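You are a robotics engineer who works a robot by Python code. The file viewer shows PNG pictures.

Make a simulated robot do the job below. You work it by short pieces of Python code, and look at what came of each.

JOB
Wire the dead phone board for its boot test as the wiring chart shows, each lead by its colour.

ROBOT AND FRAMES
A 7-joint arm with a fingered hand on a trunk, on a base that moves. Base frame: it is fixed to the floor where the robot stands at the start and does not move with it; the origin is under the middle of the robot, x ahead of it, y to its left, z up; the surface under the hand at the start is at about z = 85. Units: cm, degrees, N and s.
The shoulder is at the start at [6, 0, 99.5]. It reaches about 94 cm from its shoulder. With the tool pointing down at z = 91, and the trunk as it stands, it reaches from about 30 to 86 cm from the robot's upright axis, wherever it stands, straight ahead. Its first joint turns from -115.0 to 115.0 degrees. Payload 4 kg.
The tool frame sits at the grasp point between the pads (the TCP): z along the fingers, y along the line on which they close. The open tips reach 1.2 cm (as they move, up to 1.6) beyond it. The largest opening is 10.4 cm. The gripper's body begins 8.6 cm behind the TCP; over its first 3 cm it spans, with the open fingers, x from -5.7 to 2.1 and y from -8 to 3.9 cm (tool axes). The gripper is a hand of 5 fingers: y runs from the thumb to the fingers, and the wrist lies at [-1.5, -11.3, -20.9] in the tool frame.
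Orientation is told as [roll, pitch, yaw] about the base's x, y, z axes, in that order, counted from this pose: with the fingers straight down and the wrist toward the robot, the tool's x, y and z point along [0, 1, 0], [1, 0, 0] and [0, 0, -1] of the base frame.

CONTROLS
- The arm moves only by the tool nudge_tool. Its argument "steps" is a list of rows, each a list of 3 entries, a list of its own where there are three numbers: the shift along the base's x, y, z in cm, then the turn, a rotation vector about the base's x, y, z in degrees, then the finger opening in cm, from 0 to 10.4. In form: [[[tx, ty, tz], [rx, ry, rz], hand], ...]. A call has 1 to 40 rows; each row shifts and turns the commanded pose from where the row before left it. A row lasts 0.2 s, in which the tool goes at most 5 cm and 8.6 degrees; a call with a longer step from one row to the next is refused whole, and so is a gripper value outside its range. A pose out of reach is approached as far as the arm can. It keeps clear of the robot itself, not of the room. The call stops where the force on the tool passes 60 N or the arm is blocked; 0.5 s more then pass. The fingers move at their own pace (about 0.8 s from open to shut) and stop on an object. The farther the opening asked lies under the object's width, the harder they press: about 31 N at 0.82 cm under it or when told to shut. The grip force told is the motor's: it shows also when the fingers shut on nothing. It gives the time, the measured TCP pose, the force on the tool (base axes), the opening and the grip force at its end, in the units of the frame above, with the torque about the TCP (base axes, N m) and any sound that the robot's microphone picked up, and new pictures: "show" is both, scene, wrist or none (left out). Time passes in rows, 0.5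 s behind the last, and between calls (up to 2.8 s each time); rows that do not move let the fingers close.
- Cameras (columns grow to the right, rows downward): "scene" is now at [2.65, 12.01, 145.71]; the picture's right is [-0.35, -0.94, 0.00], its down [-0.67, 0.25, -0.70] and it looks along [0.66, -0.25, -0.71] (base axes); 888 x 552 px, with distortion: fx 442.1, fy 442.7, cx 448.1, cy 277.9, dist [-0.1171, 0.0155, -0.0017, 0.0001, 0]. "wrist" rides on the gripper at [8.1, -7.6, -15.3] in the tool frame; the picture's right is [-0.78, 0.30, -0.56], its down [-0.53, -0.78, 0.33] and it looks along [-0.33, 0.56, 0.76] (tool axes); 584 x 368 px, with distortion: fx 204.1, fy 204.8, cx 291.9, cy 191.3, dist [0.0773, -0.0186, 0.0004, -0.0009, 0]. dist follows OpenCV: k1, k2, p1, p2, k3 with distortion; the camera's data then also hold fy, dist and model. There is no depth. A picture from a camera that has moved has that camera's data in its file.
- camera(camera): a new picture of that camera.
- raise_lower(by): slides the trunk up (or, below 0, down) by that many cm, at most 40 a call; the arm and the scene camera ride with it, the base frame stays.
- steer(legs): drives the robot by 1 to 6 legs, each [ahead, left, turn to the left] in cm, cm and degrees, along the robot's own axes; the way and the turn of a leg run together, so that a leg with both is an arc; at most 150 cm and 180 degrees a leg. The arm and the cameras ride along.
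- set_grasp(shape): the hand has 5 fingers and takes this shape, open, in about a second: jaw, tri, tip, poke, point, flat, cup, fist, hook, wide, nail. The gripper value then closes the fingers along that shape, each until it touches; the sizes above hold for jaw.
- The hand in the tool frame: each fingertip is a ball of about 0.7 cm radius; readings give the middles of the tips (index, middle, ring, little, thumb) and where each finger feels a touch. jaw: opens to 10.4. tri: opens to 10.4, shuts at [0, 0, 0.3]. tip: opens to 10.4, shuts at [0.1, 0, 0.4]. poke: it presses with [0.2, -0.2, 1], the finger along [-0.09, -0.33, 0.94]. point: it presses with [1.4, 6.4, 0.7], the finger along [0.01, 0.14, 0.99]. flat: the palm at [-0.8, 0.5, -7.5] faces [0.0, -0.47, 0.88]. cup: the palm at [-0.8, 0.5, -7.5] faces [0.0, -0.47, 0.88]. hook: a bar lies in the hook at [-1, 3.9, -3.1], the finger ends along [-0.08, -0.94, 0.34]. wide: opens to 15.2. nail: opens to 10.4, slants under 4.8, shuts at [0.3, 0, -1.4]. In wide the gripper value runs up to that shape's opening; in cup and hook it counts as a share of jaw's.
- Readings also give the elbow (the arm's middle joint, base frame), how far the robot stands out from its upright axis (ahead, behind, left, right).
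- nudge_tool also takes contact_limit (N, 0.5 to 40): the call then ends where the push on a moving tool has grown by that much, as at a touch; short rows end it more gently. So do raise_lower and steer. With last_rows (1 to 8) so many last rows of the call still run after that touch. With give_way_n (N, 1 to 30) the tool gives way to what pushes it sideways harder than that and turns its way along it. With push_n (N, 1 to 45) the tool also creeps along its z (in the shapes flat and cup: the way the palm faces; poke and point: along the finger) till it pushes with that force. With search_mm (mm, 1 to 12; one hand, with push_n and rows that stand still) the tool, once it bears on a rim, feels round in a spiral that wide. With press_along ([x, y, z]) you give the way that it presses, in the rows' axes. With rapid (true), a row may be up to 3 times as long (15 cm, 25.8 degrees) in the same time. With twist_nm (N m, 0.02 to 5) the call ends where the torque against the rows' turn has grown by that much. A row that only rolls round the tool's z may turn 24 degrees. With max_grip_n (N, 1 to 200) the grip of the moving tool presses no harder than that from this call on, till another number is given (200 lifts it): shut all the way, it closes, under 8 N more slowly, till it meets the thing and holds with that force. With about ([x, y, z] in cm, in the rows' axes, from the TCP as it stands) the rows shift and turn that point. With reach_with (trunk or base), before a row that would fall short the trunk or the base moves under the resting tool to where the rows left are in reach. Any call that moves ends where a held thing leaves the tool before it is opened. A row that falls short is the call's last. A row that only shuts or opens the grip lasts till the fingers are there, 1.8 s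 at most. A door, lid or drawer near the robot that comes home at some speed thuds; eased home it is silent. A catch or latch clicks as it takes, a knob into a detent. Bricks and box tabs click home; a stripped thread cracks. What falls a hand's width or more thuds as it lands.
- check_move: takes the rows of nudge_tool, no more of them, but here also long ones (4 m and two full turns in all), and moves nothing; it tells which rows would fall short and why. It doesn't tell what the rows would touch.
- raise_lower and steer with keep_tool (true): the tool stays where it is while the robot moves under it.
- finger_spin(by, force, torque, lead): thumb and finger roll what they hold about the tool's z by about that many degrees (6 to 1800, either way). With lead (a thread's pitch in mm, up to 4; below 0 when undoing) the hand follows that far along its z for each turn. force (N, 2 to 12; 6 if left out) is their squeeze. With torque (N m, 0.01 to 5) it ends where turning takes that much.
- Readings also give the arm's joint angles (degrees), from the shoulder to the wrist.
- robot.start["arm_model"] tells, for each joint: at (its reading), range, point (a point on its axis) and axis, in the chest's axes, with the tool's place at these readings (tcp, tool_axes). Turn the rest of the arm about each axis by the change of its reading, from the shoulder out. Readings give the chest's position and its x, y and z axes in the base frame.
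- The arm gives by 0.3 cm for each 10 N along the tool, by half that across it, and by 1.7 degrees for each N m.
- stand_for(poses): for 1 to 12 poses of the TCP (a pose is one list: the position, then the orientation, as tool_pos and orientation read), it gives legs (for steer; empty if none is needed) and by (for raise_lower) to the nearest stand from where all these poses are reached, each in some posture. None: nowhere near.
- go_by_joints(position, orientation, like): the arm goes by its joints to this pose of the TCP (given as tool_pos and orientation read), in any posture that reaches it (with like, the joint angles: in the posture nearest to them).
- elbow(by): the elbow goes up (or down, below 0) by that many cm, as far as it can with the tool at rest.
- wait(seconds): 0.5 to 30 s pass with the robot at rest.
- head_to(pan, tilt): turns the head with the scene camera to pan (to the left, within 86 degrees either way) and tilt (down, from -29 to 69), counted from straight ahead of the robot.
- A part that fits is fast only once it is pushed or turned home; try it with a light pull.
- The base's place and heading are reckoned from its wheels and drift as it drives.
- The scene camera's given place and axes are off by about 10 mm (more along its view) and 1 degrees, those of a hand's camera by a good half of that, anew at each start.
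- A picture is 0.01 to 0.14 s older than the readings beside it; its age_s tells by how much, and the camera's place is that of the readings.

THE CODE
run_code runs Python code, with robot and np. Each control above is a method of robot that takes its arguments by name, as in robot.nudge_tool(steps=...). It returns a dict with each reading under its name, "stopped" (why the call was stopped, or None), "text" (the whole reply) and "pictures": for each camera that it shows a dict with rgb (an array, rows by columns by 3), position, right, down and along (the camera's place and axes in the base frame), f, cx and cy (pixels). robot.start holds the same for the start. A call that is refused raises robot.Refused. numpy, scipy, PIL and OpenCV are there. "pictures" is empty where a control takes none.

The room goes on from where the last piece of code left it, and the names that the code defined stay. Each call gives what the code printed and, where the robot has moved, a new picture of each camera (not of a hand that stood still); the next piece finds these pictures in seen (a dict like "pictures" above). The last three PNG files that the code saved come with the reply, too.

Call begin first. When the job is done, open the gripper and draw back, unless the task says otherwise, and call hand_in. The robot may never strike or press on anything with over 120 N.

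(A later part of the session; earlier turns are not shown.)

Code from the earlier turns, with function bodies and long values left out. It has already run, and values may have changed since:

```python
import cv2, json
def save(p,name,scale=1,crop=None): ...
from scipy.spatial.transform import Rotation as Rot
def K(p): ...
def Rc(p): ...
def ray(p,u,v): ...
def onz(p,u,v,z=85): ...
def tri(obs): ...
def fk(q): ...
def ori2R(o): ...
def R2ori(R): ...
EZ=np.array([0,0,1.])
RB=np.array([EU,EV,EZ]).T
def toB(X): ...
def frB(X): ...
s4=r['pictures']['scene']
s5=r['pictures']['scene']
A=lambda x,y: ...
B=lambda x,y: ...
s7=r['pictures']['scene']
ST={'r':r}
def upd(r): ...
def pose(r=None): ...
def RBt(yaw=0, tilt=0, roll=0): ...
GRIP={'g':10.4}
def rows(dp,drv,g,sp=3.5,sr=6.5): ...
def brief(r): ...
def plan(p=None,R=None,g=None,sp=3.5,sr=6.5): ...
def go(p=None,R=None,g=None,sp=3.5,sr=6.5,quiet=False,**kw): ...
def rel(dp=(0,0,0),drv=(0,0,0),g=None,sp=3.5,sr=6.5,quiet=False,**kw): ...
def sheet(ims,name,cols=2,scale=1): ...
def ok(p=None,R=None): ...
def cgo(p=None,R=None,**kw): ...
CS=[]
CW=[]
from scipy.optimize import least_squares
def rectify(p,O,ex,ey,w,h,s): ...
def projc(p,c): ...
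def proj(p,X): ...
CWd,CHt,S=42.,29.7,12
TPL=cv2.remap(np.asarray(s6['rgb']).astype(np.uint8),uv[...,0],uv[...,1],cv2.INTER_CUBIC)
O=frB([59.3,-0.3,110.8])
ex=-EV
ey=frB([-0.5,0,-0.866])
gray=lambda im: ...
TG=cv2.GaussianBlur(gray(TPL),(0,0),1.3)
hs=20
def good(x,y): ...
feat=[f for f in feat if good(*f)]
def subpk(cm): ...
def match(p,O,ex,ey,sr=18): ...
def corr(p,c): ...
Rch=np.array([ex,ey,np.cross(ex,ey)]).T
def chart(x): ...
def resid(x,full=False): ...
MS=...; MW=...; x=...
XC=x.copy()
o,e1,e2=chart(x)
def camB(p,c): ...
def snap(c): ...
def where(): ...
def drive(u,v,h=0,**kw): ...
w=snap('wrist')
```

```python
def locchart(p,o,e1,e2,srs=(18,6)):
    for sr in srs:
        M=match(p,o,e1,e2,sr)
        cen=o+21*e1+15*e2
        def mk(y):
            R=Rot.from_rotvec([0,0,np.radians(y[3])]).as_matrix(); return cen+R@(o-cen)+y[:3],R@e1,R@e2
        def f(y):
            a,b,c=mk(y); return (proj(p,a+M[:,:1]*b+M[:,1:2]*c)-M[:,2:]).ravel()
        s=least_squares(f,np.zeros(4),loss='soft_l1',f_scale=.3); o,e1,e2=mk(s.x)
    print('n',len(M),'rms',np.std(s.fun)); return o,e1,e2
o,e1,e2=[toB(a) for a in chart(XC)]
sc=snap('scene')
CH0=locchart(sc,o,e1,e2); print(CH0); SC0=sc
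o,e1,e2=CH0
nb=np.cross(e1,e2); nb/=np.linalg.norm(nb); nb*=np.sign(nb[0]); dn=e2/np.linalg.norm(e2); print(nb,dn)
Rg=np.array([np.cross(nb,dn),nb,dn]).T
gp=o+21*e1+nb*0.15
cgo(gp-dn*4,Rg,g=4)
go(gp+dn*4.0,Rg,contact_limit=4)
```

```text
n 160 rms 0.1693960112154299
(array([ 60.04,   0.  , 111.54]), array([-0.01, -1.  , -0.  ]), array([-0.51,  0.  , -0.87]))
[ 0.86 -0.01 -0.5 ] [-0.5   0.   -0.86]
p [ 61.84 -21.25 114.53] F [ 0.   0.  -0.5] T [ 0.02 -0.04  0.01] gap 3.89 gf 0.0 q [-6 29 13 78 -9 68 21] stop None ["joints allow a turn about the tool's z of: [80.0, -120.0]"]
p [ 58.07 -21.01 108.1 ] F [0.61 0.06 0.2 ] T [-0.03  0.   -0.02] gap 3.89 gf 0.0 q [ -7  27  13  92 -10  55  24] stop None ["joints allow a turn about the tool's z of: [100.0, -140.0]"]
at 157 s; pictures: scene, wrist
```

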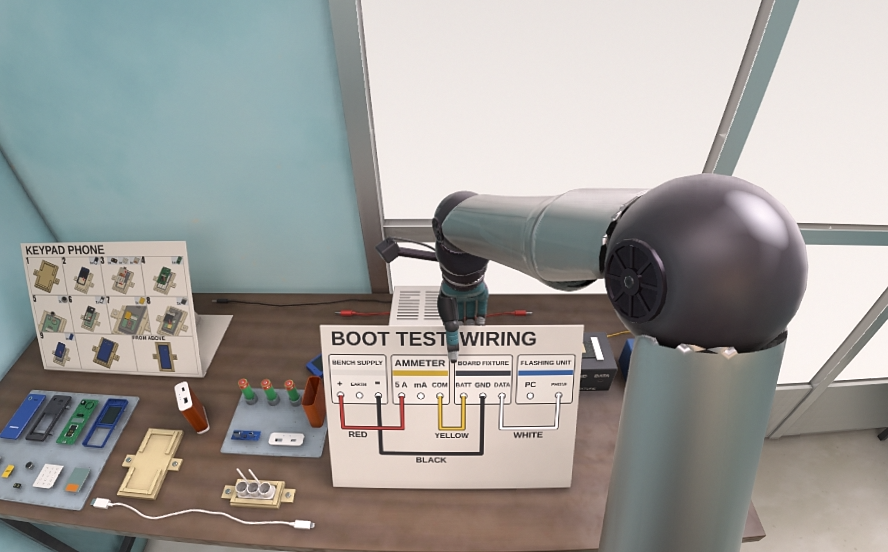

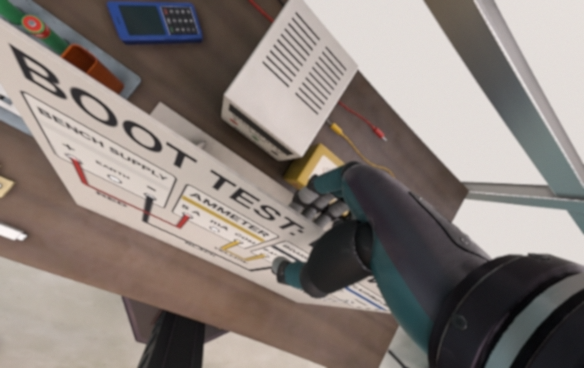

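```python
go(gp+dn*5.0,Rg,contact_limit=3)
r=rel(g=0); print(r['text'])
r=rel([-1.5,0,0],contact_limit=8,sp=0.5)
r=upd(robot.wait(seconds=1)); brief(r)
print(locchart(snap('scene'),*CH0))
```

```text
p [ 57.49 -20.93 107.17] F [ 0.21  0.37 -0.9 ] T [-0.02  0.    0.  ] gap 3.89 gf 0.0 q [ -7  27  13  94 -10  53  24] stop None ["joints allow a turn about the tool's z of: [100.0, -140.0]"]
p [ 57.43 -20.92 107.15] F [-1.18 -0.21 -0.1 ] T [ 0.16 -0.04  0.01] gap 0.0 gf 31.4 q [ -7  27  13  94 -10  53  24] stop None ['mean force: [0.24, -0.09, -0.06]', 'touch: [[0.64, 0.06, 0.43], [-1.09, -0.02, 0.45], [-2.72, -0.15, 0.03], [-4.2, -0.36, -1.22], [0.07, -0.15, 0.21]]', "joints allow a turn about the tool's z of: [100.0, -140.0]"]
time_s: 160.6
tool_pos: [50.06, -35.07, 107.15]
orientation: [-0.1, 30.1, -15.5]
wrist_force: [-1.2, 0.1, -0.1]
mean force: [0.24, -0.09, -0.06]
torque: [0.14, -0.08, 0.01]
finger_gap: 0.0
gripper_force: 31.4
shape: jaw
fingertips: [[0.6, 0.47, 0.41], [-1.22, 0.52, 0.38], [-2.69, 0.41, 0.04], [-4.25, 0.32, -1.21], [0.1, -0.71, 0.21]]
touch: [[0.64, 0.06, 0.43], [-1.09, -0.02, 0.45], [-2.72, -0.15, 0.03], [-4.2, -0.36, -1.22], [0.07, -0.15, 0.21]]
joint angles: [-7.0, 27.0, 12.9, 93.8, -10.1, 53.4, 24.4]
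elbow: [19.74, -40.57, 148.47]
joints allow a turn about the tool's z of: [100.0, -140.0]
trunk travel left (down, up): [-75.4, 23.6]
robot x, y, heading: [-1.58, -36.43, -14.7]
stands out: [57.5, 27.6, 27.6, 27.6]
chest position: [-1.5, -36.51, 117.42]
chest axes: [[0.9663, -0.2575, -0.0015], [0.2575, 0.9663, -0.001], [0.0017, 0.0006, 1.0]]
head pan, tilt: [0.0, 41.9]
p [ 55.82 -20.99 107.12] F [-0.13 -0.66  0.6 ] T [ 0.11 -0.07 -0.03] gap 0.0 gf 31.5 q [ -7  25  13  97 -10  52  25] stop None ['touch: [[0.71, 0.18, 0.35], [-1.18, -0.09, 0.42], [-2.55, -0.27, -0.05], [-4.06, -0.47, -1.24], [0.01, -0.27, 0.26]]', "joints allow a turn about the tool's z of: [100.0, -140.0]"]
p [ 55.83 -21.03 107.11] F [ 0.7  0.5 -0.4] T [ 0.08 -0.06  0.01] gap 0.0 gf 31.1 q [ -7  25  13  97 -10  52  25] stop None ['mean force: [0.09, -0.18, -0.11]', 'touch: [[0.75, 0.14, 0.44], [-0.67, -0.04, 0.36], [-2.57, -0.33, 0.02], [-4.18, -0.52, -1.35], [0.07, -0.21, 0.26]]']
n 161 rms 0.15876904531315147
(array([ 61.71,  -0.72, 111.54]), array([-0.17, -0.99, -0.  ]), array([-0.5 ,  0.08, -0.87]))
at 163 s; pictures: scene, wrist
```

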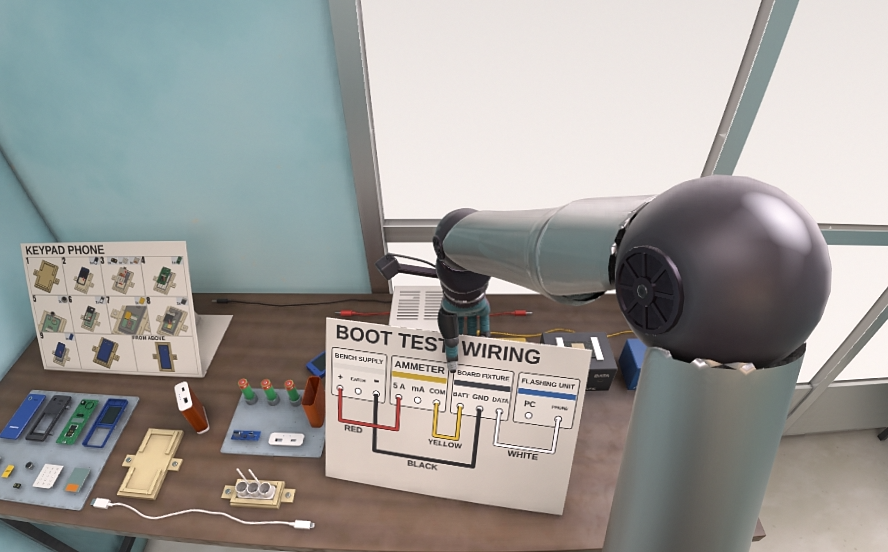

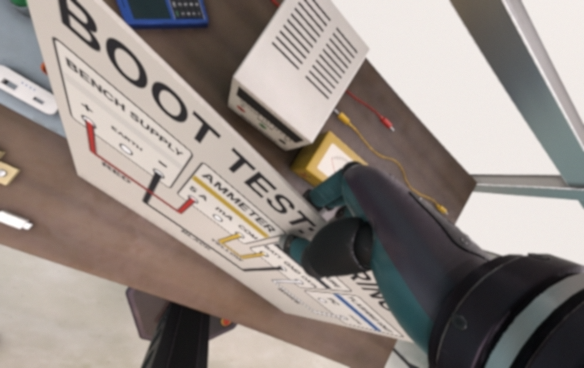

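```python
def brief(r):
    p,R=pose(r)
    extra=[l for l in r['text'].split('\n') if not any(l.startswith(k) for k in ['time_s','tool_pos','orientation','wrist_force','torque:','finger_gap','gripper_force','shape','fingertips','joint angles','elbow','trunk travel','robot x','stands out','chest','head pan','joints allow','mean force'])]
    F=r.get('mean force',r['wrist_force'])
    print('p',p,'F',toB(F),'T',toB(r['torque']),'gap',r['finger_gap'],'gf',r['gripper_force'],'q',np.round(r['joint angles']).astype(int),r['stopped'] or '',*extra)
def hold(n=3,**kw):
    r=upd(robot.nudge_tool(steps=[[[0,0,0],[0,0,0],float(GRIP['g'])]]*n,**kw)); brief(r); return r
r=rel([-6,-1.5,0],[0,0,9],sp=0.7,contact_limit=8)
hold()
r=rel([0,0,3],sp=0.5,contact_limit=10)
hold(5)
```

```text
p [ 49.59 -22.47 107.  ] F [-0.23  0.46 -0.1 ] T [ 0.02 -0.01  0.02] gap 0.0 gf 31.2 q [ -5  16  16 109  -8  48  16]  touch: [[0.67, 0.14, 0.35], [-1.03, -0.17, 0.21], [-2.59, -0.5, -0.03], -, [-0.05, -0.29, 0.15]]
p [ 49.6  -22.5  107.01] F [-0.21  0.05  0.02] T [ 0.01 -0.05 -0.04] gap 0.0 gf 31.0 q [ -5  16  16 109  -8  48  16]  touch: [[0.55, 0.14, 0.4], [-0.97, -0.14, 0.31], [-2.61, -0.54, -0.05], -, [0.06, -0.35, 0.17]]
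p [ 49.8  -22.39 110.12] F [-0.18  0.68 -2.4 ] T [-0.01 -0.04  0.01] gap 0.0 gf 31.3 q [ -4  14  16 106  -7  54  15]  touch: [[0.7, 0.1, 0.37], [-1.1, -0.13, 0.38], [-2.59, -0.57, 0.07], -, [-0.01, -0.3, 0.17]]
p [ 49.8  -22.41 110.11] F [-0.11  0.04 -2.74] T [-0.   -0.07  0.01] gap 0.0 gf 31.3 q [ -4  14  16 106  -7  54  15]  touch: [[0.63, 0.08, 0.44], [-1.04, -0.16, 0.31], [-2.55, -0.55, -0.02], -, [-0.04, -0.3, 0.18]]
at 170 s; pictures: scene, wrist
```

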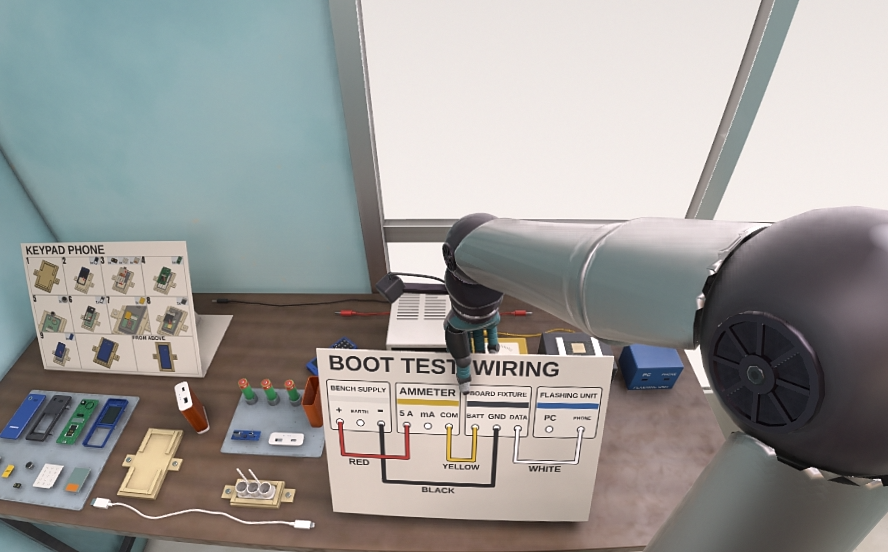

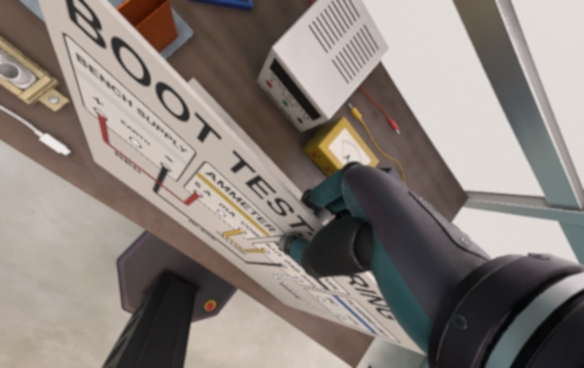

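```python
def locchart6(p,o,e1,e2,srs=(18,18,6)):
    for sr in srs:
        M=match(p,o,e1,e2,sr)
        cen=o+21*e1+5*e2
        def mk(y):
            R=Rot.from_rotvec(np.radians(y[3:])).as_matrix(); return cen+R@(o-cen)+y[:3],R@e1,R@e2
        def f(y):
            a,b,c=mk(y); return (proj(p,a+M[:,:1]*b+M[:,1:2]*c)-M[:,2:]).ravel()
        s=least_squares(f,np.zeros(6),loss='soft_l1',f_scale=.3); o,e1,e2=mk(s.x)
    print('n',len(M),'rms',np.std(s.fun)); return o,e1,e2
def chrep(C):
    o,e1,e2=C; print('TL',o,'TR',o+42*e1,'BL',o+29.7*e2,'BR',o+42*e1+29.7*e2,'lean',np.degrees(np.arccos(-e2[2]/np.linalg.norm(e2))))
C=locchart6(snap('scene'),CH0[0]+pose()[0]-np.array([57.5,-20.9,107.15]),CH0[1],CH0[2]); chrep(C); chrep(CH0)
p,R=pose(); CHT=(R.T@(C[0]-p),R.T@C[1],R.T@C[2]); print(CHT)
b4,b5,b7=[camB(s,'scene') for s in (s4,s5,s7)]
X,e=tri([(b4,109,287),(b5,72,344),(b7,764,510)]); print(X,e)
for uv in [(85,267),(147,255),(140,308),(68,322)]: print(onz(b4,*uv,X[2]))
print('counter',onz(b7,560,464,0),onz(b7,795,470,0))
```

```text
n 161 rms 0.163568065123047
TL [ 52.63  -1.66 114.74] TR [ 50.55 -43.68 114.69] BL [39.74 -1.15 87.66] BR [ 37.65 -43.17  87.61] lean 25.481229787910426
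TL [ 60.04   0.   111.54] TR [ 59.49 -42.06 111.48] BL [44.98  0.08 85.6 ] BR [ 44.43 -41.98  85.54] lean 30.14559957255443
(array([20.12,  2.61, -6.93]), array([-0.98, -0.16,  0.1 ]), array([0.08, 0.09, 1.  ]))
[-13.27 -31.69 113.75] [42.0, 129.6, 303.2]
[-15.06 -20.19 113.75]
[ -2.26 -19.94 113.75]
[ -0.78 -32.96 113.75]
[-14.41 -33.33 113.75]
counter [-105.7   -75.72    0.  ] [-161.28    3.84    0.  ]
at 170 s; pictures: none, as the robot has not moved
```

```python
X,e=tri([(b4,109,287),(b5,72,344)]); print(X,e)
for uv in [(85,267),(147,255),(140,308),(68,322)]: print(onz(b4,*uv,X[2]))
for uv in [(128,388),(193,378),(208,313)]: print('foot',onz(b4,*uv,0))
print('counter',onz(b4,30,530,0),onz(b4,95,262,0), 'wall',onz(b4,250,252,0))
print(tri([(b4,22,167),(b5,14,213)]))
```

```text
[-67.53  39.86  45.38] [0.1, 0.1]
[-82.12  53.65  45.38]
[-54.69  54.19  45.38]
[-51.51  26.28  45.38]
[-80.73  25.49  45.38]
foot [-81.71  20.14   0.  ]
foot [-51.04  19.82   0.  ]
foot [-48.    54.96   0.  ]
counter [-113.48  -36.96    0.  ] [-121.26  105.26    0.  ] wall [-29.37  91.93   0.  ]
(array([-102.1 ,   86.68,   77.03]), [0.1, 0.1])
at 170 s; pictures: none, as the robot has not moved
```

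```python
r=rel([2,-4,7],sp=1)
drive(-25,-36,0,contact_limit=10); brief(ST['r'])
drive(-25,-36,90,contact_limit=10); brief(ST['r'])
r=upd(robot.head_to(pan=20,tilt=55))
```

```text
p [ 51.79 -26.52 117.09] F [-0.64  0.45  0.6 ] T [-0.02 -0.01  0.01] gap 0.0 gf 31.4 q [ 1 10 14 98 -4 65  6] 
base (array([-24.51, -35.89]), -0.40000000000000036) None
p [ 19.38 -26.82 117.17] F [-0.08  0.7  -0.4 ] T [0.02 0.03 0.  ] gap 0.0 gf 31.2 q [ 1 10 14 98 -4 65  6] 
base (array([-24.64, -36.36]), 91.5) None
p [-35.19   7.39 117.1 ] F [ 0.18 -0.68  0.  ] T [ 0.   -0.01  0.02] gap 0.0 gf 31.1 q [ 1 10 14 98 -4 65  6]
at 193 s; pictures: scene, wrist
```

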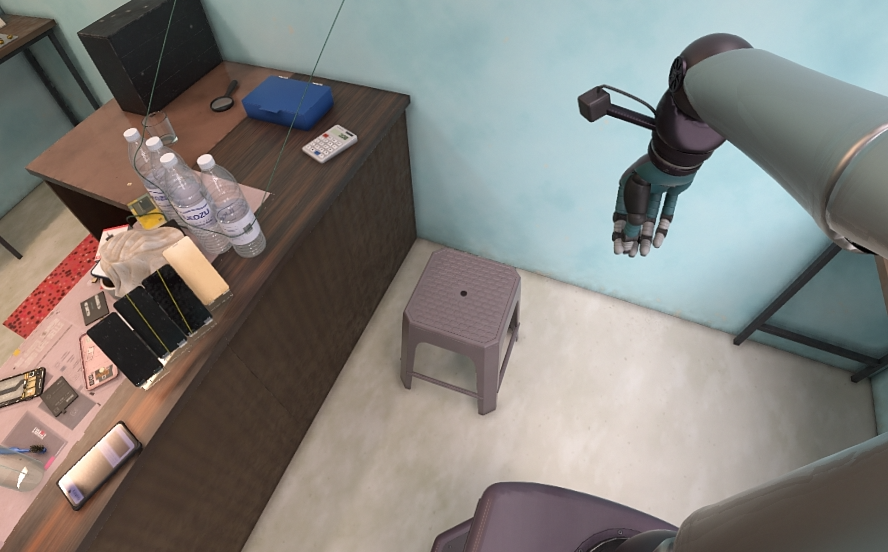

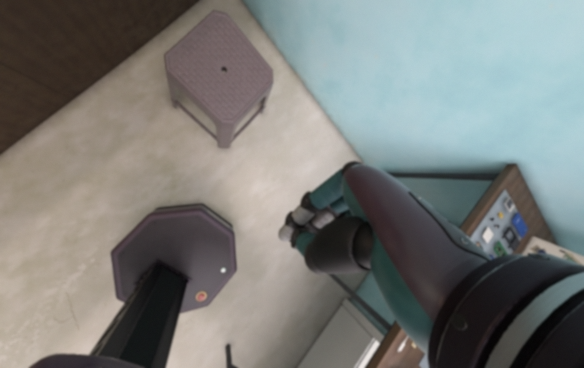

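```python
drive(-24.6,-36,0)
r=upd(robot.head_to(pan=0,tilt=50))
```

```text
base (array([-24.47, -35.56]), -0.09999999999999964) None
at 199 s; pictures: scene, wrist
```

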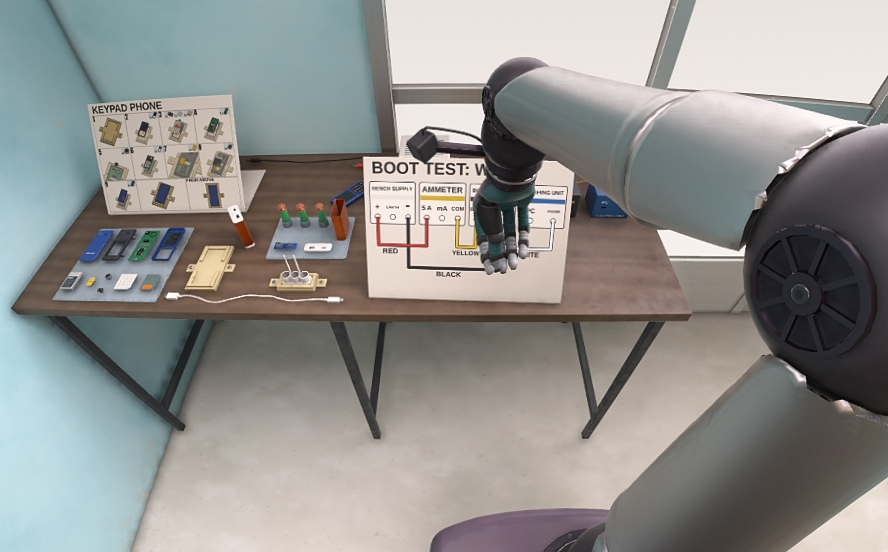

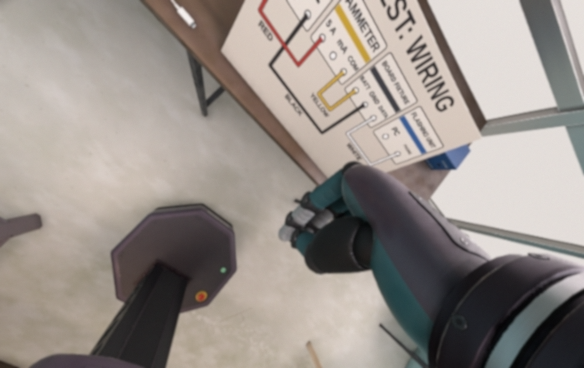

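```python
go([22,-50,128],RBt(0,0,20))
drive(-6,-45,0)
r=upd(robot.head_to(pan=0,tilt=52))
rel([0,-15,0],[0,0,0])
sc=snap('scene'); save(sc,'a.png')
```

```text
p [ 22.11 -49.86 127.9 ] F [ 0.16 -0.58 -0.7 ] T [-0.01  0.01 -0.03] gap 0.0 gf 31.1 q [ 22   8  -1  82   7  74 -24] 
base (array([ -6.13, -45.09]), 0.1999999999999993) None
p [ 40.62 -74.18 127.94] F [ 0.37  0.93 -0.6 ] T [ 0.01 -0.01  0.02] gap 0.0 gf 30.5 q [ 35  22  -6  66  13  80 -42]
at 207 s; pictures: scene, wrist, a.png
```

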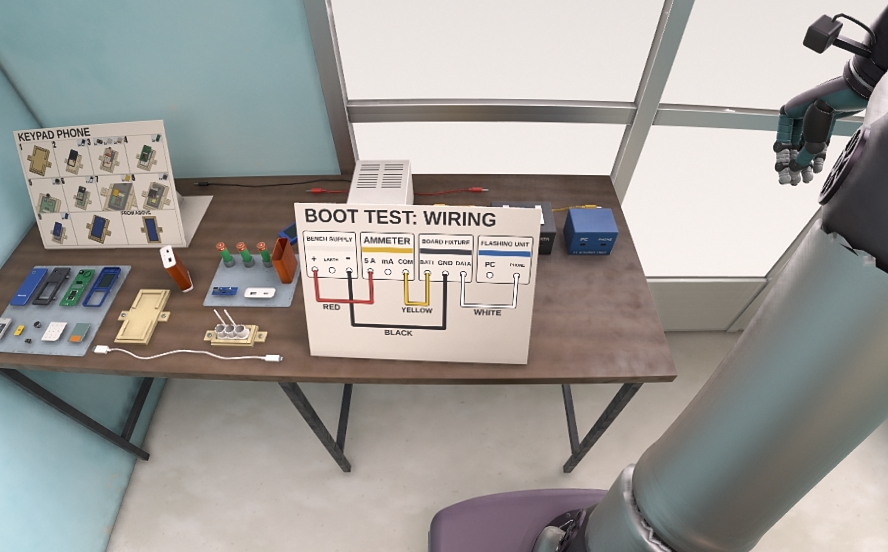

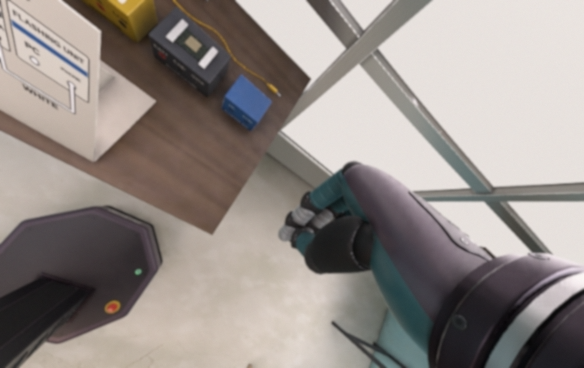

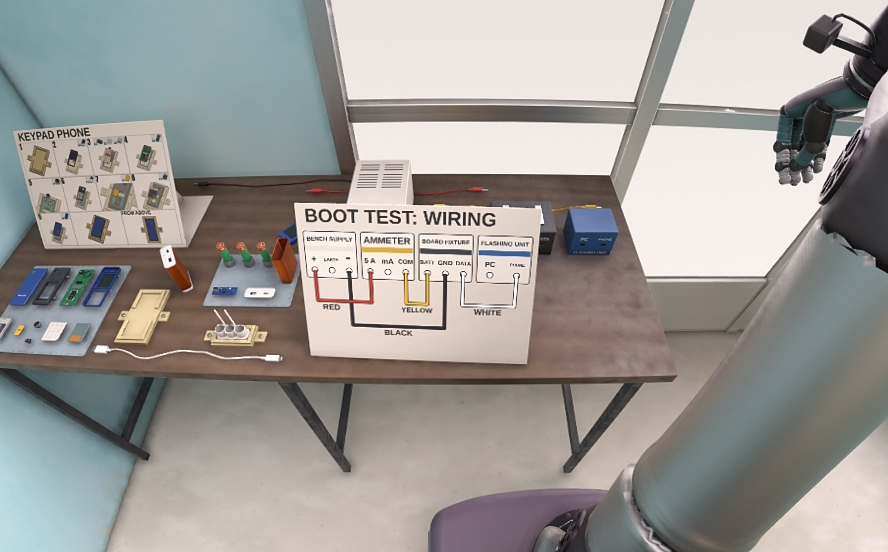

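```python
def chinit(p,TL,TR):
    a=onz(p,*TL,111.5);b=onz(p,*TR,111.5);e=(b-a)/np.linalg.norm(b-a); bk=np.cross(EZ,e)
    return (a+b)/2-21*e,e*1.0014,(-0.507*bk-0.873*EZ)
C=locchart(sc,*chinit(sc,(295,203),(541,208))); chrep(C)
for uv in [(676,376),(400,378),(100,368),(611,175),(200,179)]: print(onz(sc,*uv,85.2))
print('blue',onz(sc,571,255,85.2),onz(sc,616,255,85.2),'fix',onz(sc,553,254,85.2))
print('old: blue',onz(SC0,672,388,85.2))
w=snap('wrist'); print('foot corner',onz(w,156,101,85.4), onz(w,96,161,85.4),'bench',onz(w,212,234,85.2))
```

```text
n 166 rms 0.19062523193175304
TL [ 54.1   -3.8  111.54] TR [ 51.93 -45.8  111.54] BL [39.06 -3.03 85.61] BR [ 36.89 -45.03  85.61] lean 30.146135264367622
[ 33.75 -73.8   85.2 ]
[ 34.42 -20.74  85.2 ]
[35.29 41.71 85.2 ]
[ 94.55 -75.29  85.2 ]
[95.1 40.7 85.2]
blue [ 64.98 -58.45  85.2 ] [ 64.92 -69.18  85.2 ] fix [ 65.32 -54.26  85.2 ]
old: blue [ 64.89 -68.01  85.2 ]
foot corner [ 56.31 -45.99  85.4 ] [ 37.48 -45.25  85.4 ] bench [ 34.33 -74.33  85.2 ]
at 207 s; pictures: none, as the robot has not moved
```

```python
def chgrasp(C,yawoff=0):
    o,e1,e2=C
    nb=np.cross(e2,e1); nb/=np.linalg.norm(nb); nb*=-np.sign(nb[2]); dn=e2/np.linalg.norm(e2)
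    Rg=np.array([np.cross(nb,dn),nb,dn]).T
    Rg=Rot.from_rotvec(dn*np.radians(yawoff)).as_matrix()@Rg
    return o+21*e1+nb*0.15,dn,Rg
gp,dn,Rg=chgrasp(C,-4)
cgo([50,-40,122],Rg,g=4)
cgo(gp-dn*4,Rg,g=4)
go(gp+dn*5.0,Rg,contact_limit=3)
r=rel(g=0,max_grip_n=15)
hold()
C=locchart(snap('scene'),*C); chrep(C)
```

```text
p [ 50.35 -40.06 121.81] F [0.52 0.76 0.  ] T [-0.01  0.01 -0.02] gap 3.9 gf 0.1 q [-1 27  3 68  0 78  4] 
p [ 55.07 -24.77 114.97] F [-0.85  0.08  0.  ] T [-0.    0.01  0.03] gap 3.9 gf 0.2 q [-16  42   4  55  -3  76  19] 
p [ 50.53 -24.75 107.22] F [-0.13 -1.07 -0.1 ] T [-0.    0.04  0.  ] gap 3.9 gf 0.1 q [-17  39   4  74  -3  60  20] 
p [ 50.5  -24.72 107.23] F [ 0.33  0.05 -0.06] T [ 0.06 -0.02  0.02] gap 0.0 gf 15.3 q [-17  39   4  74  -3  60  20]  touch: [[0.64, 0.05, 0.45], [-1.09, 0.01, 0.45], [-2.76, -0.18, 0.13], -, [-0.03, -0.19, 0.34]]
p [ 50.51 -24.72 107.24] F [-0.24  0.04 -0.36] T [ 0.02 -0.01  0.05] gap 0.0 gf 15.3 q [-17  39   4  74  -3  60  20]  touch: [[0.56, 0.04, 0.43], [-1.14, -0.02, 0.42], [-2.68, -0.2, 0.05], -, [0.02, -0.23, 0.29]]
n 159 rms 0.23126987415264516
TL [ 54.78  -3.95 111.59] TR [ 50.98 -45.84 111.59] BL [39.78 -2.59 85.66] BR [ 35.99 -44.48  85.66] lean 30.146135264367622
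at 219 s; pictures: scene, wrist
```

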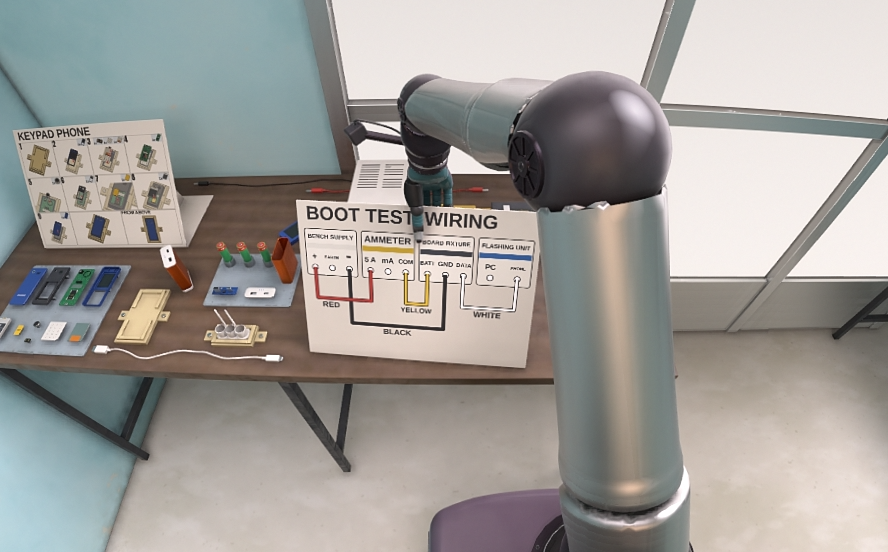

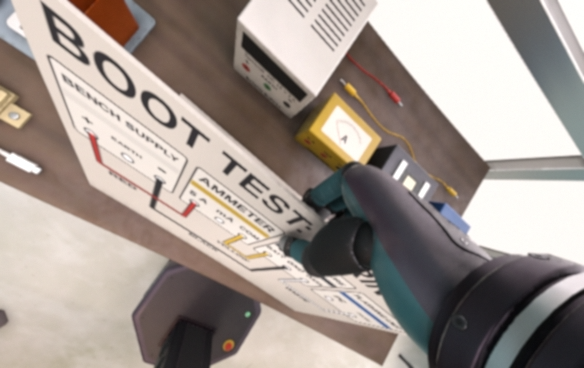

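```python
def chcen(C):
    o,e1,e2=C; e=e1/np.linalg.norm(e1); bk=np.cross(EZ,e); bk/=np.linalg.norm(bk)
    c=o+21*e1+29.7*e2+9.4*bk; return c,np.degrees(np.arctan2(bk[1],bk[0]))
def chmove(C,cu,cv,yaw,dz=0,sp=0.8,sr=2.0,lim=8):
    c,y=chcen(C); p,R=pose()
    d=np.array([cu-c[0],cv-c[1],dz]); n=int(max(1,np.ceil(np.linalg.norm(d)/sp),np.ceil(abs(yaw-y)/sr))); assert n<=40
    P=[c+d*i/n+Rot.from_rotvec([0,0,np.radians((yaw-y)*i/n)]).apply(p-c) for i in range(n+1)]
    st=[[list(map(float,RB@(P[i+1]-P[i]))),[0,0,float((yaw-y)/n)],0.] for i in range(n)]
    t=robot.check_move(steps=st)['text']
    if not t.startswith('every'): print(t); raise RuntimeError
    r=upd(robot.nudge_tool(steps=st,contact_limit=lim)); brief(r)
    p2,R2=pose(); D=R2@R.T
    return (p2+D@(C[0]-p),D@C[1],D@C[2])
def chsee(C,cam='scene'):
    im=snap(cam)
    try:
        C=locchart6(im,*C); chrep(C); print('centre',chcen(C))
    except Exception as e: print('no fix',e)
    return C
C=chmove(C,45,-42,-8,dz=0.4); C=chsee(C,'wrist')
```

```text
p [ 48.01 -42.56 107.52] F [-0.03  0.51 -2.2 ] T [ 0.03 -0.03  0.01] gap 0.0 gf 15.2 q [ 1 30  2 88  0 55  2]  touch: [[0.67, 0.24, 0.39], [-0.94, -0.15, 0.42], [-2.56, -0.57, 0.0], -, [-0.08, -0.17, 0.16]]
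n 4 rms 1.674735392956171
TL [ 53.83 -22.6  114.18] TR [ 48.45 -64.3  113.39] BL [ 38.69 -20.15  88.42] BR [ 33.31 -61.86  87.63] lean 30.761501512628243
centre (array([ 45.33, -42.21,  88.02]), np.float64(-7.3509662214558))
at 227 s; pictures: scene, wrist
```

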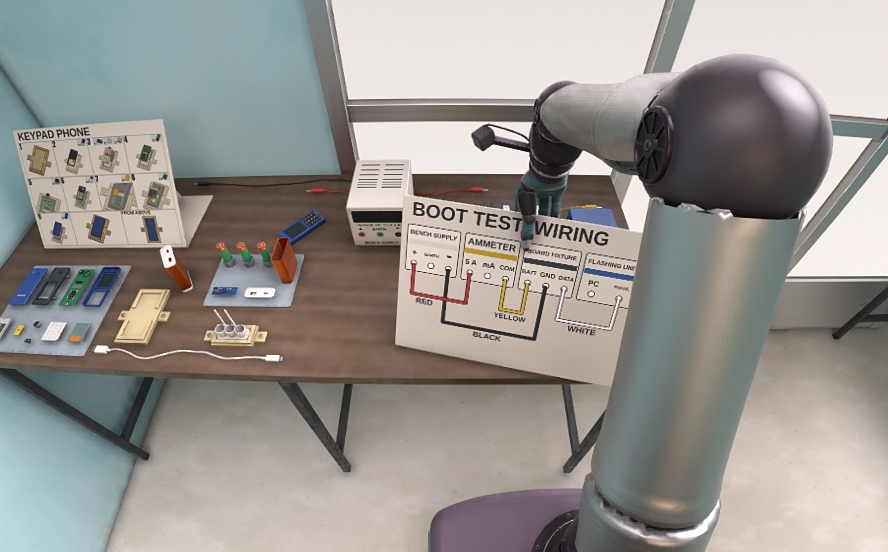

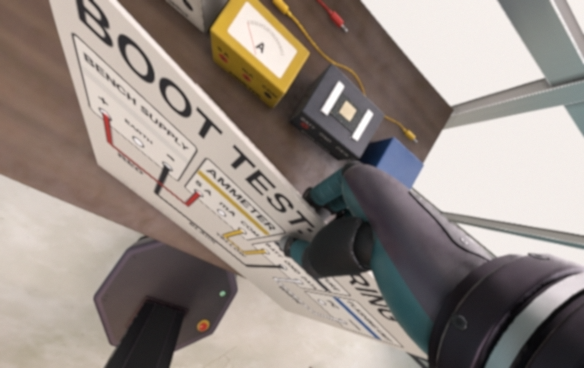

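```python
sc=snap('scene')
a=onz(sc,403,196,111.9);b=onz(sc,640,232,111.9);e=(b-a)/np.linalg.norm(b-a);bk=np.cross(EZ,e)
C=locchart6(sc,a,e*1.0014,-0.507*bk-0.873*EZ); chrep(C); print(chcen(C))
```

```text
n 154 rms 0.1689663784645128
TL [ 55.01 -22.61 112.18] TR [ 45.19 -63.5  112.22] BL [ 41.53 -19.4   85.59] BR [ 31.71 -60.29  85.63] lean 27.526009376934525
(array([ 45.76, -42.04,  85.61]), np.float64(-13.50920855525495))
at 227 s; pictures: none, as the robot has not moved
```

```python
C=chmove(C,40.8,-53,-45); C=chsee(C)
```

```text
p [ 42.48 -54.78 107.75] F [ 0.37 -0.21 -1.5 ] T [ 0.01 -0.04 -0.04] gap 0.0 gf 14.9 q [10 22 -8 99  4 51 15]  touch: [[0.71, 0.17, 0.44], [-1.0, -0.08, 0.35], [-2.58, -0.55, 0.02], -, [-0.16, -0.32, 0.16]]
n 145 rms 0.16793744316713963
TL [ 58.75 -41.45 112.74] TR [ 28.73 -70.9  112.24] BL [ 49.54 -31.61  85.96] BR [ 19.52 -61.06  85.46] lean 26.71281622036666
centre (array([ 41.12, -53.04,  85.71]), np.float64(-45.54280352442417))
at 233 s; pictures: scene, wrist
```

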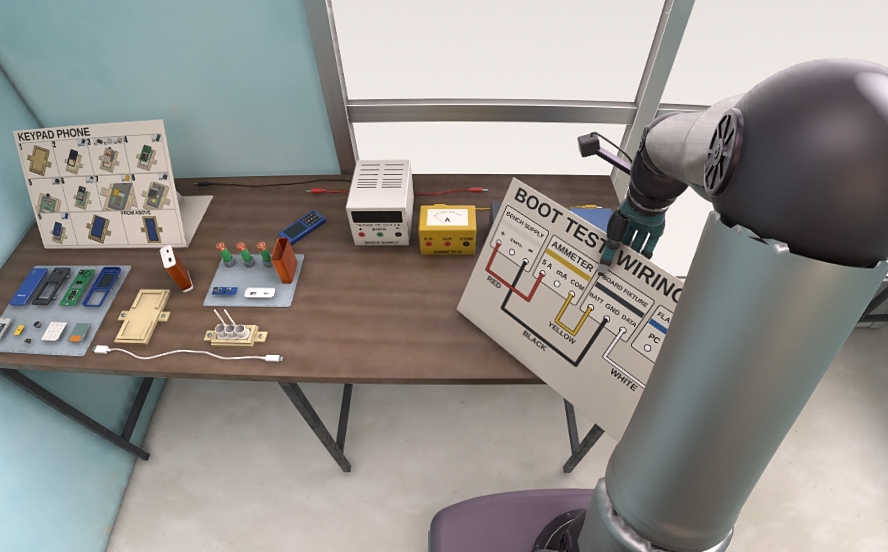

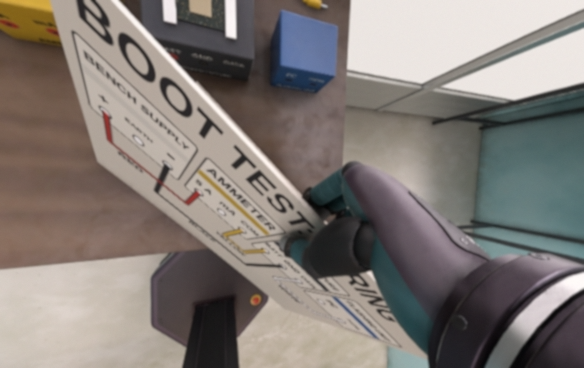

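```python
C=chmove(C,40.8,-62,-80)
C=chmove(C,42.0,-67.5,-90)
r=rel([0,0,-0.7],sp=0.2); hold()
C=chsee(C)
```

```text
p [ 40.87 -64.12 107.78] F [-0.56  0.16 -2.5 ] T [-0.06 -0.02 -0.05] gap 0.0 gf 15.3 q [ 14  24 -18  98   6  53  35]  touch: [[0.61, 0.04, 0.46], [-1.07, -0.19, 0.39], [-2.75, -0.53, -0.06], -, [-0.13, -0.29, 0.23]]
p [ 41.83 -69.68 107.77] F [-0.14 -0.24 -1.2 ] T [-0.02  0.05 -0.01] gap 0.0 gf 14.5 q [ 18  29 -21  91   8  55  39]  touch: [[0.65, 0.07, 0.36], [-0.92, -0.23, 0.38], [-2.68, -0.45, 0.12], -, [-0.13, -0.25, 0.18]]
p [ 41.8  -69.82 107.04] F [-0.22 -1.51  0.7 ] T [ 0.    0.   -0.01] gap 0.0 gf 15.2 q [ 18  30 -20  91   8  54  38]  touch: [[0.64, 0.13, 0.2], [-0.96, -0.3, 0.44], [-2.73, -0.54, -0.07], -, [-0.16, -0.33, 0.25]]
p [ 41.79 -69.81 107.04] F [ 0.23 -1.51  0.49] T [ 0.02 -0.   -0.02] gap 0.0 gf 15.0 q [ 18  30 -20  91   8  54  38]  touch: [[0.59, 0.14, 0.28], [-1.04, -0.21, 0.39], [-2.67, -0.51, 0.01], -, [-0.11, -0.36, 0.33]]
n 110 rms 0.09531955748341484
TL [ 62.62 -71.67 111.81] TR [ 20.57 -72.16 111.73] BL [ 62.5  -56.7   85.83] BR [ 20.44 -57.19  85.75] lean 29.952699575036473
centre (array([ 41.58, -66.35,  85.79]), np.float64(-89.33433822104527))
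at 243 s; pictures: scene, wrist
```

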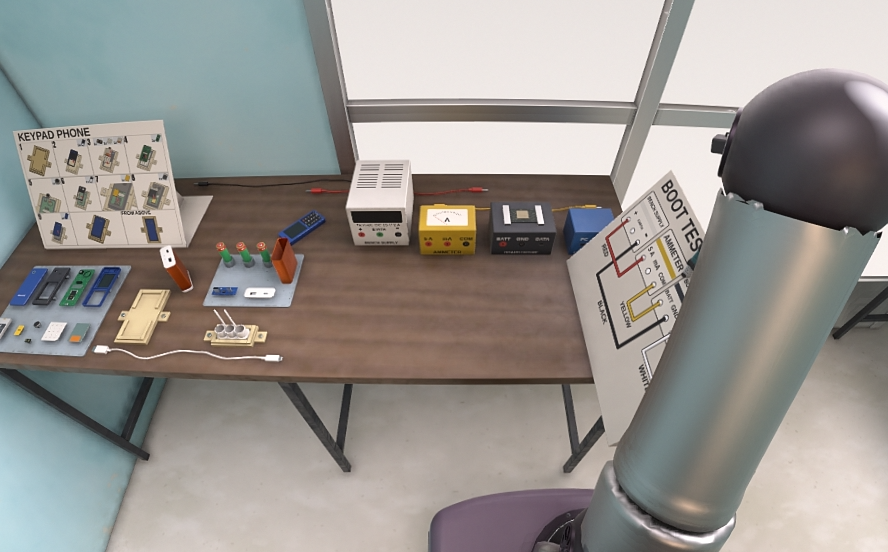

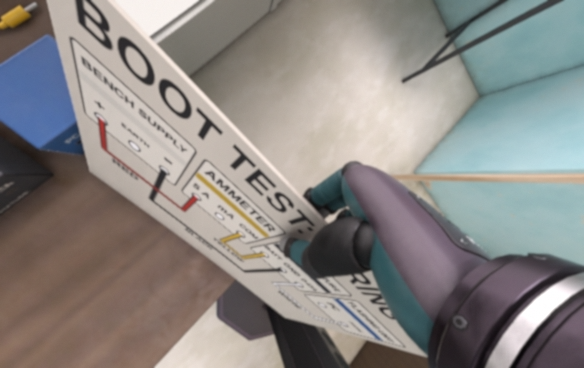

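```python
r=rel(g=4); hold(2)
p,R=pose()
go(p-R[:,2]*11,sp=1.5)
C=chsee(C); CPARK=C
cgo([45,-45,122],RBt(0,0,10))
C=chsee(C)
```

```text
p [ 41.83 -69.59 106.94] F [ 0.09 -0.47  0.39] T [ 0.01 -0.04  0.02] gap 3.98 gf 0.2 q [ 18  30 -20  91   8  54  38] 
p [ 41.83 -69.59 106.95] F [-0.08 -0.51 -0.33] T [-0.01 -0.02 -0.03] gap 3.98 gf 0.1 q [ 18  30 -20  91   8  54  38] 
p [ 42.67 -75.35 116.34] F [ 0.32 -0.02  0.2 ] T [-0.02  0.    0.  ] gap 3.98 gf 0.2 q [ 24  30 -22  74   9  71  34] 
n 132 rms 0.10546493757932347
TL [ 62.63 -71.71 111.77] TR [ 20.57 -72.09 111.72] BL [ 62.52 -56.74  85.79] BR [ 20.46 -57.11  85.74] lean 29.962383738205027
centre (array([ 41.58, -66.32,  85.77]), np.float64(-89.48728067383703))
p [ 45.01 -44.95 122.14] F [-0.33 -0.3   0.4 ] T [ 0.02 -0.01 -0.02] gap 3.98 gf 0.1 q [ 2  5 -1 97  1 51 -3] 
n 167 rms 0.16253479883679742
TL [ 62.71 -71.76 111.67] TR [ 20.66 -72.08 111.69] BL [ 62.59 -56.82  85.68] BR [ 20.53 -57.14  85.69] lean 29.899096797818636
centre (array([ 41.63, -66.38,  85.68]), np.float64(-89.5659009613318))
at 251 s; pictures: scene, wrist
```

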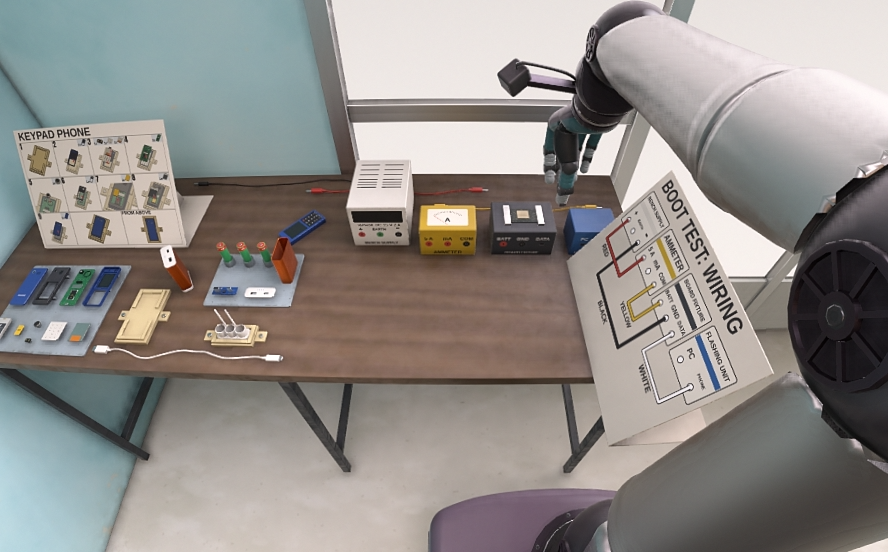

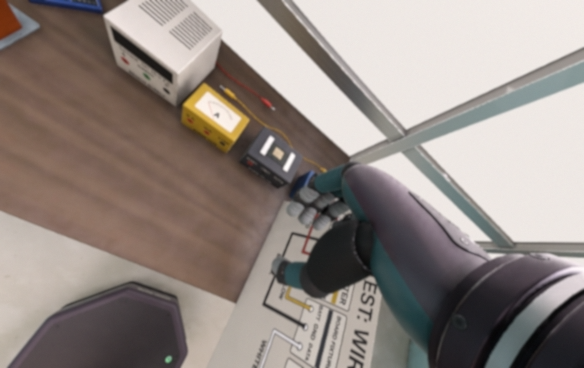

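```python
sc=snap('scene')
print('legs',onz(sc,347,471,0),onz(sc,568,472,0),onz(sc,147,460,0))
r=upd(robot.set_grasp(shape='tip')); GRIP['g']=2
go([45,-30,120],RBt(30,-10))
drive(4,-33,0)
r=upd(robot.head_to(pan=0,tilt=50))
cgo([52,-30,105],RBt(70,-30))
cgo([56,-28,93],RBt(90,-30))
w1=snap('wrist'); save(w1,'a.png',2)
```

```text
legs [39.23  6.56  0.  ] [ 38.25 -71.81   0.  ] [39.92 83.76  0.  ]
p [ 44.87 -29.98 120.08] F [-0.53 -0.35  0.  ] T [ 0.03 -0.01  0.01] gap 2.51 gf 11.9 q [ -9   4  10 105  -3  33 -13] 
base (array([  4.18, -33.19]), 0.0) None
p [ 51.98 -29.99 105.21] F [-0.13 -1.07  0.5 ] T [-0.04 -0.02  0.01] gap 1.74 gf 0.1 q [  24   14   16  128   85   28 -165] 
p [ 56.   -28.01  92.87] F [-0.05  0.19 -1.1 ] T [0.01 0.   0.  ] gap 1.74 gf 0.1 q [  45   51   43  115   54   15 -170]
at 261 s; pictures: scene, wrist, a.png
```

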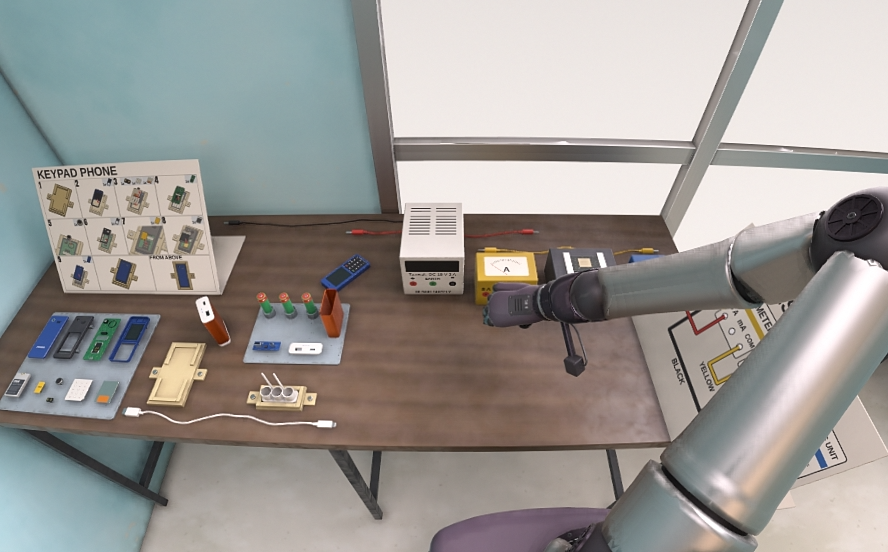

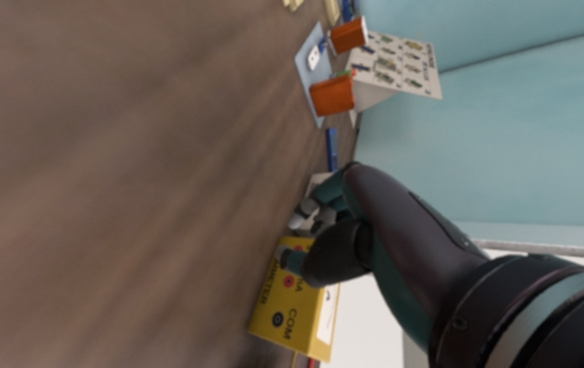

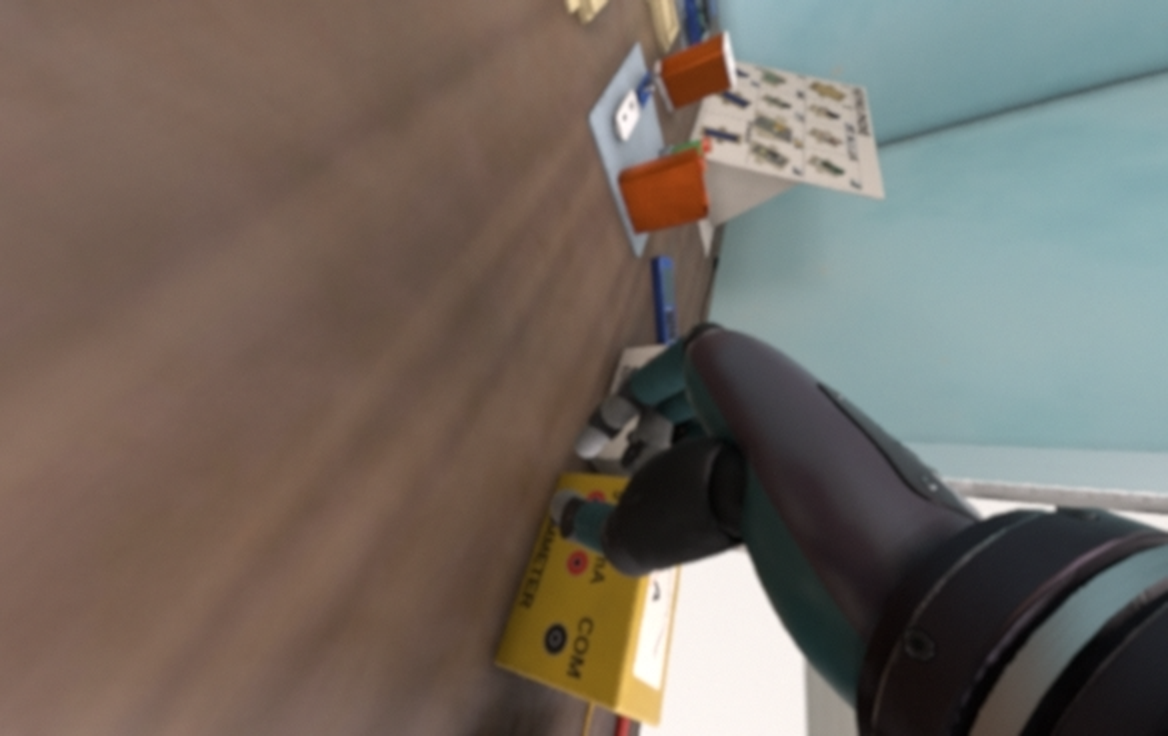

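```python
def links(r=None):
    r=r or ST['r']; Rch_=np.array(r['chest axes']).T
    return toB(fk(r['joint angles'])[2]@Rch_.T+np.array(r['chest position']))
print(links()); print(toB(ST['r']['elbow']))
s_a=snap('scene')
cgo([52,-30,105],RBt(70,-30)); print(toB(ST['r']['elbow']))
cgo([55,-30,115],RBt(0,0)); print(toB(ST['r']['elbow']))
C=chsee(CPARK)
```

```text
[[  9.89 -32.91 107.39]
 [  9.9  -32.91 117.39]
 [ 15.71 -38.65 123.99]
 [ 29.28 -52.07 139.36]
 [ 34.87 -47.92 130.59]
 [ 46.76 -39.11 111.95]
 [ 49.55 -34.92 107.08]]
[ 29.1  -51.98 139.39]
p [ 51.87 -30.03 105.02] F [-0.84  0.81  0.5 ] T [0.02 0.01 0.  ] gap 1.74 gf 0.1 q [  66   28   66  128   51    9 -140] 
[ 16.31 -47.67 148.43]
p [ 55.2  -30.04 114.88] F [-0.24 -0.27  0.1 ] T [ 0.01 -0.02 -0.03] gap 1.74 gf 0.1 q [  8   5  11 113  -6  25   7] 
[ 12.65 -33.34 152.17]
n 79 rms 0.11183372013310439
TL [ 62.54 -71.69 111.77] TR [ 20.48 -72.03 111.82] BL [ 62.39 -56.73  85.79] BR [ 20.33 -57.06  85.84] lean 29.941122856127407
centre (array([ 41.44, -66.3 ,  85.81]), np.float64(-89.5411334462172))
at 265 s; pictures: scene, wrist
```

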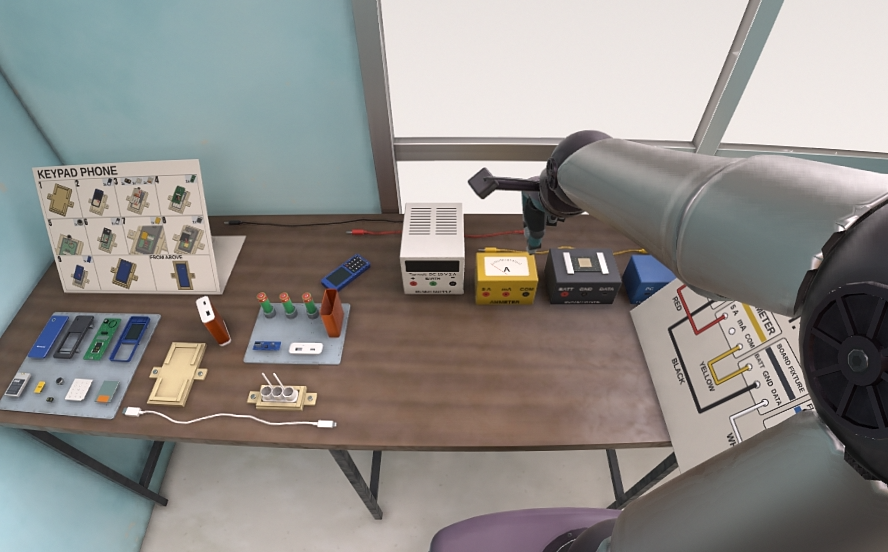

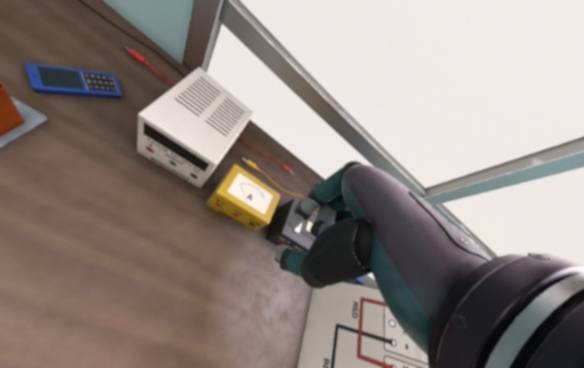

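```python
cgo([55,-30,105],RBt(-50,20)); 
cgo([56,-33,91],RBt(-90,35),g=1.2); print(links())
w2=snap('wrist'); save(w2,'a.png',2)
s_b=snap('scene')
```

```text
p [ 54.87 -29.9  105.  ] F [-0.4   0.72 -1.1 ] T [ 0.02  0.03 -0.01] gap 1.74 gf 0.2 q [-27  16 -18 125 -74  19 135] 
p [ 56.16 -33.18  91.08] F [-0.66  0.13  0.3 ] T [ 0.    0.02 -0.01] gap 1.09 gf 0.1 q [-65  69 -55 118   2   7 138] 
[[  9.89 -32.79 107.41]
 [  9.9  -32.78 117.41]
 [ 13.98 -23.85 121.16]
 [ 23.51  -3.04 129.9 ]
 [ 29.69  -9.   122.71]
 [ 42.82 -21.65 107.41]
 [ 46.03 -25.91 102.87]]
at 272 s; pictures: scene, wrist, a.png
```

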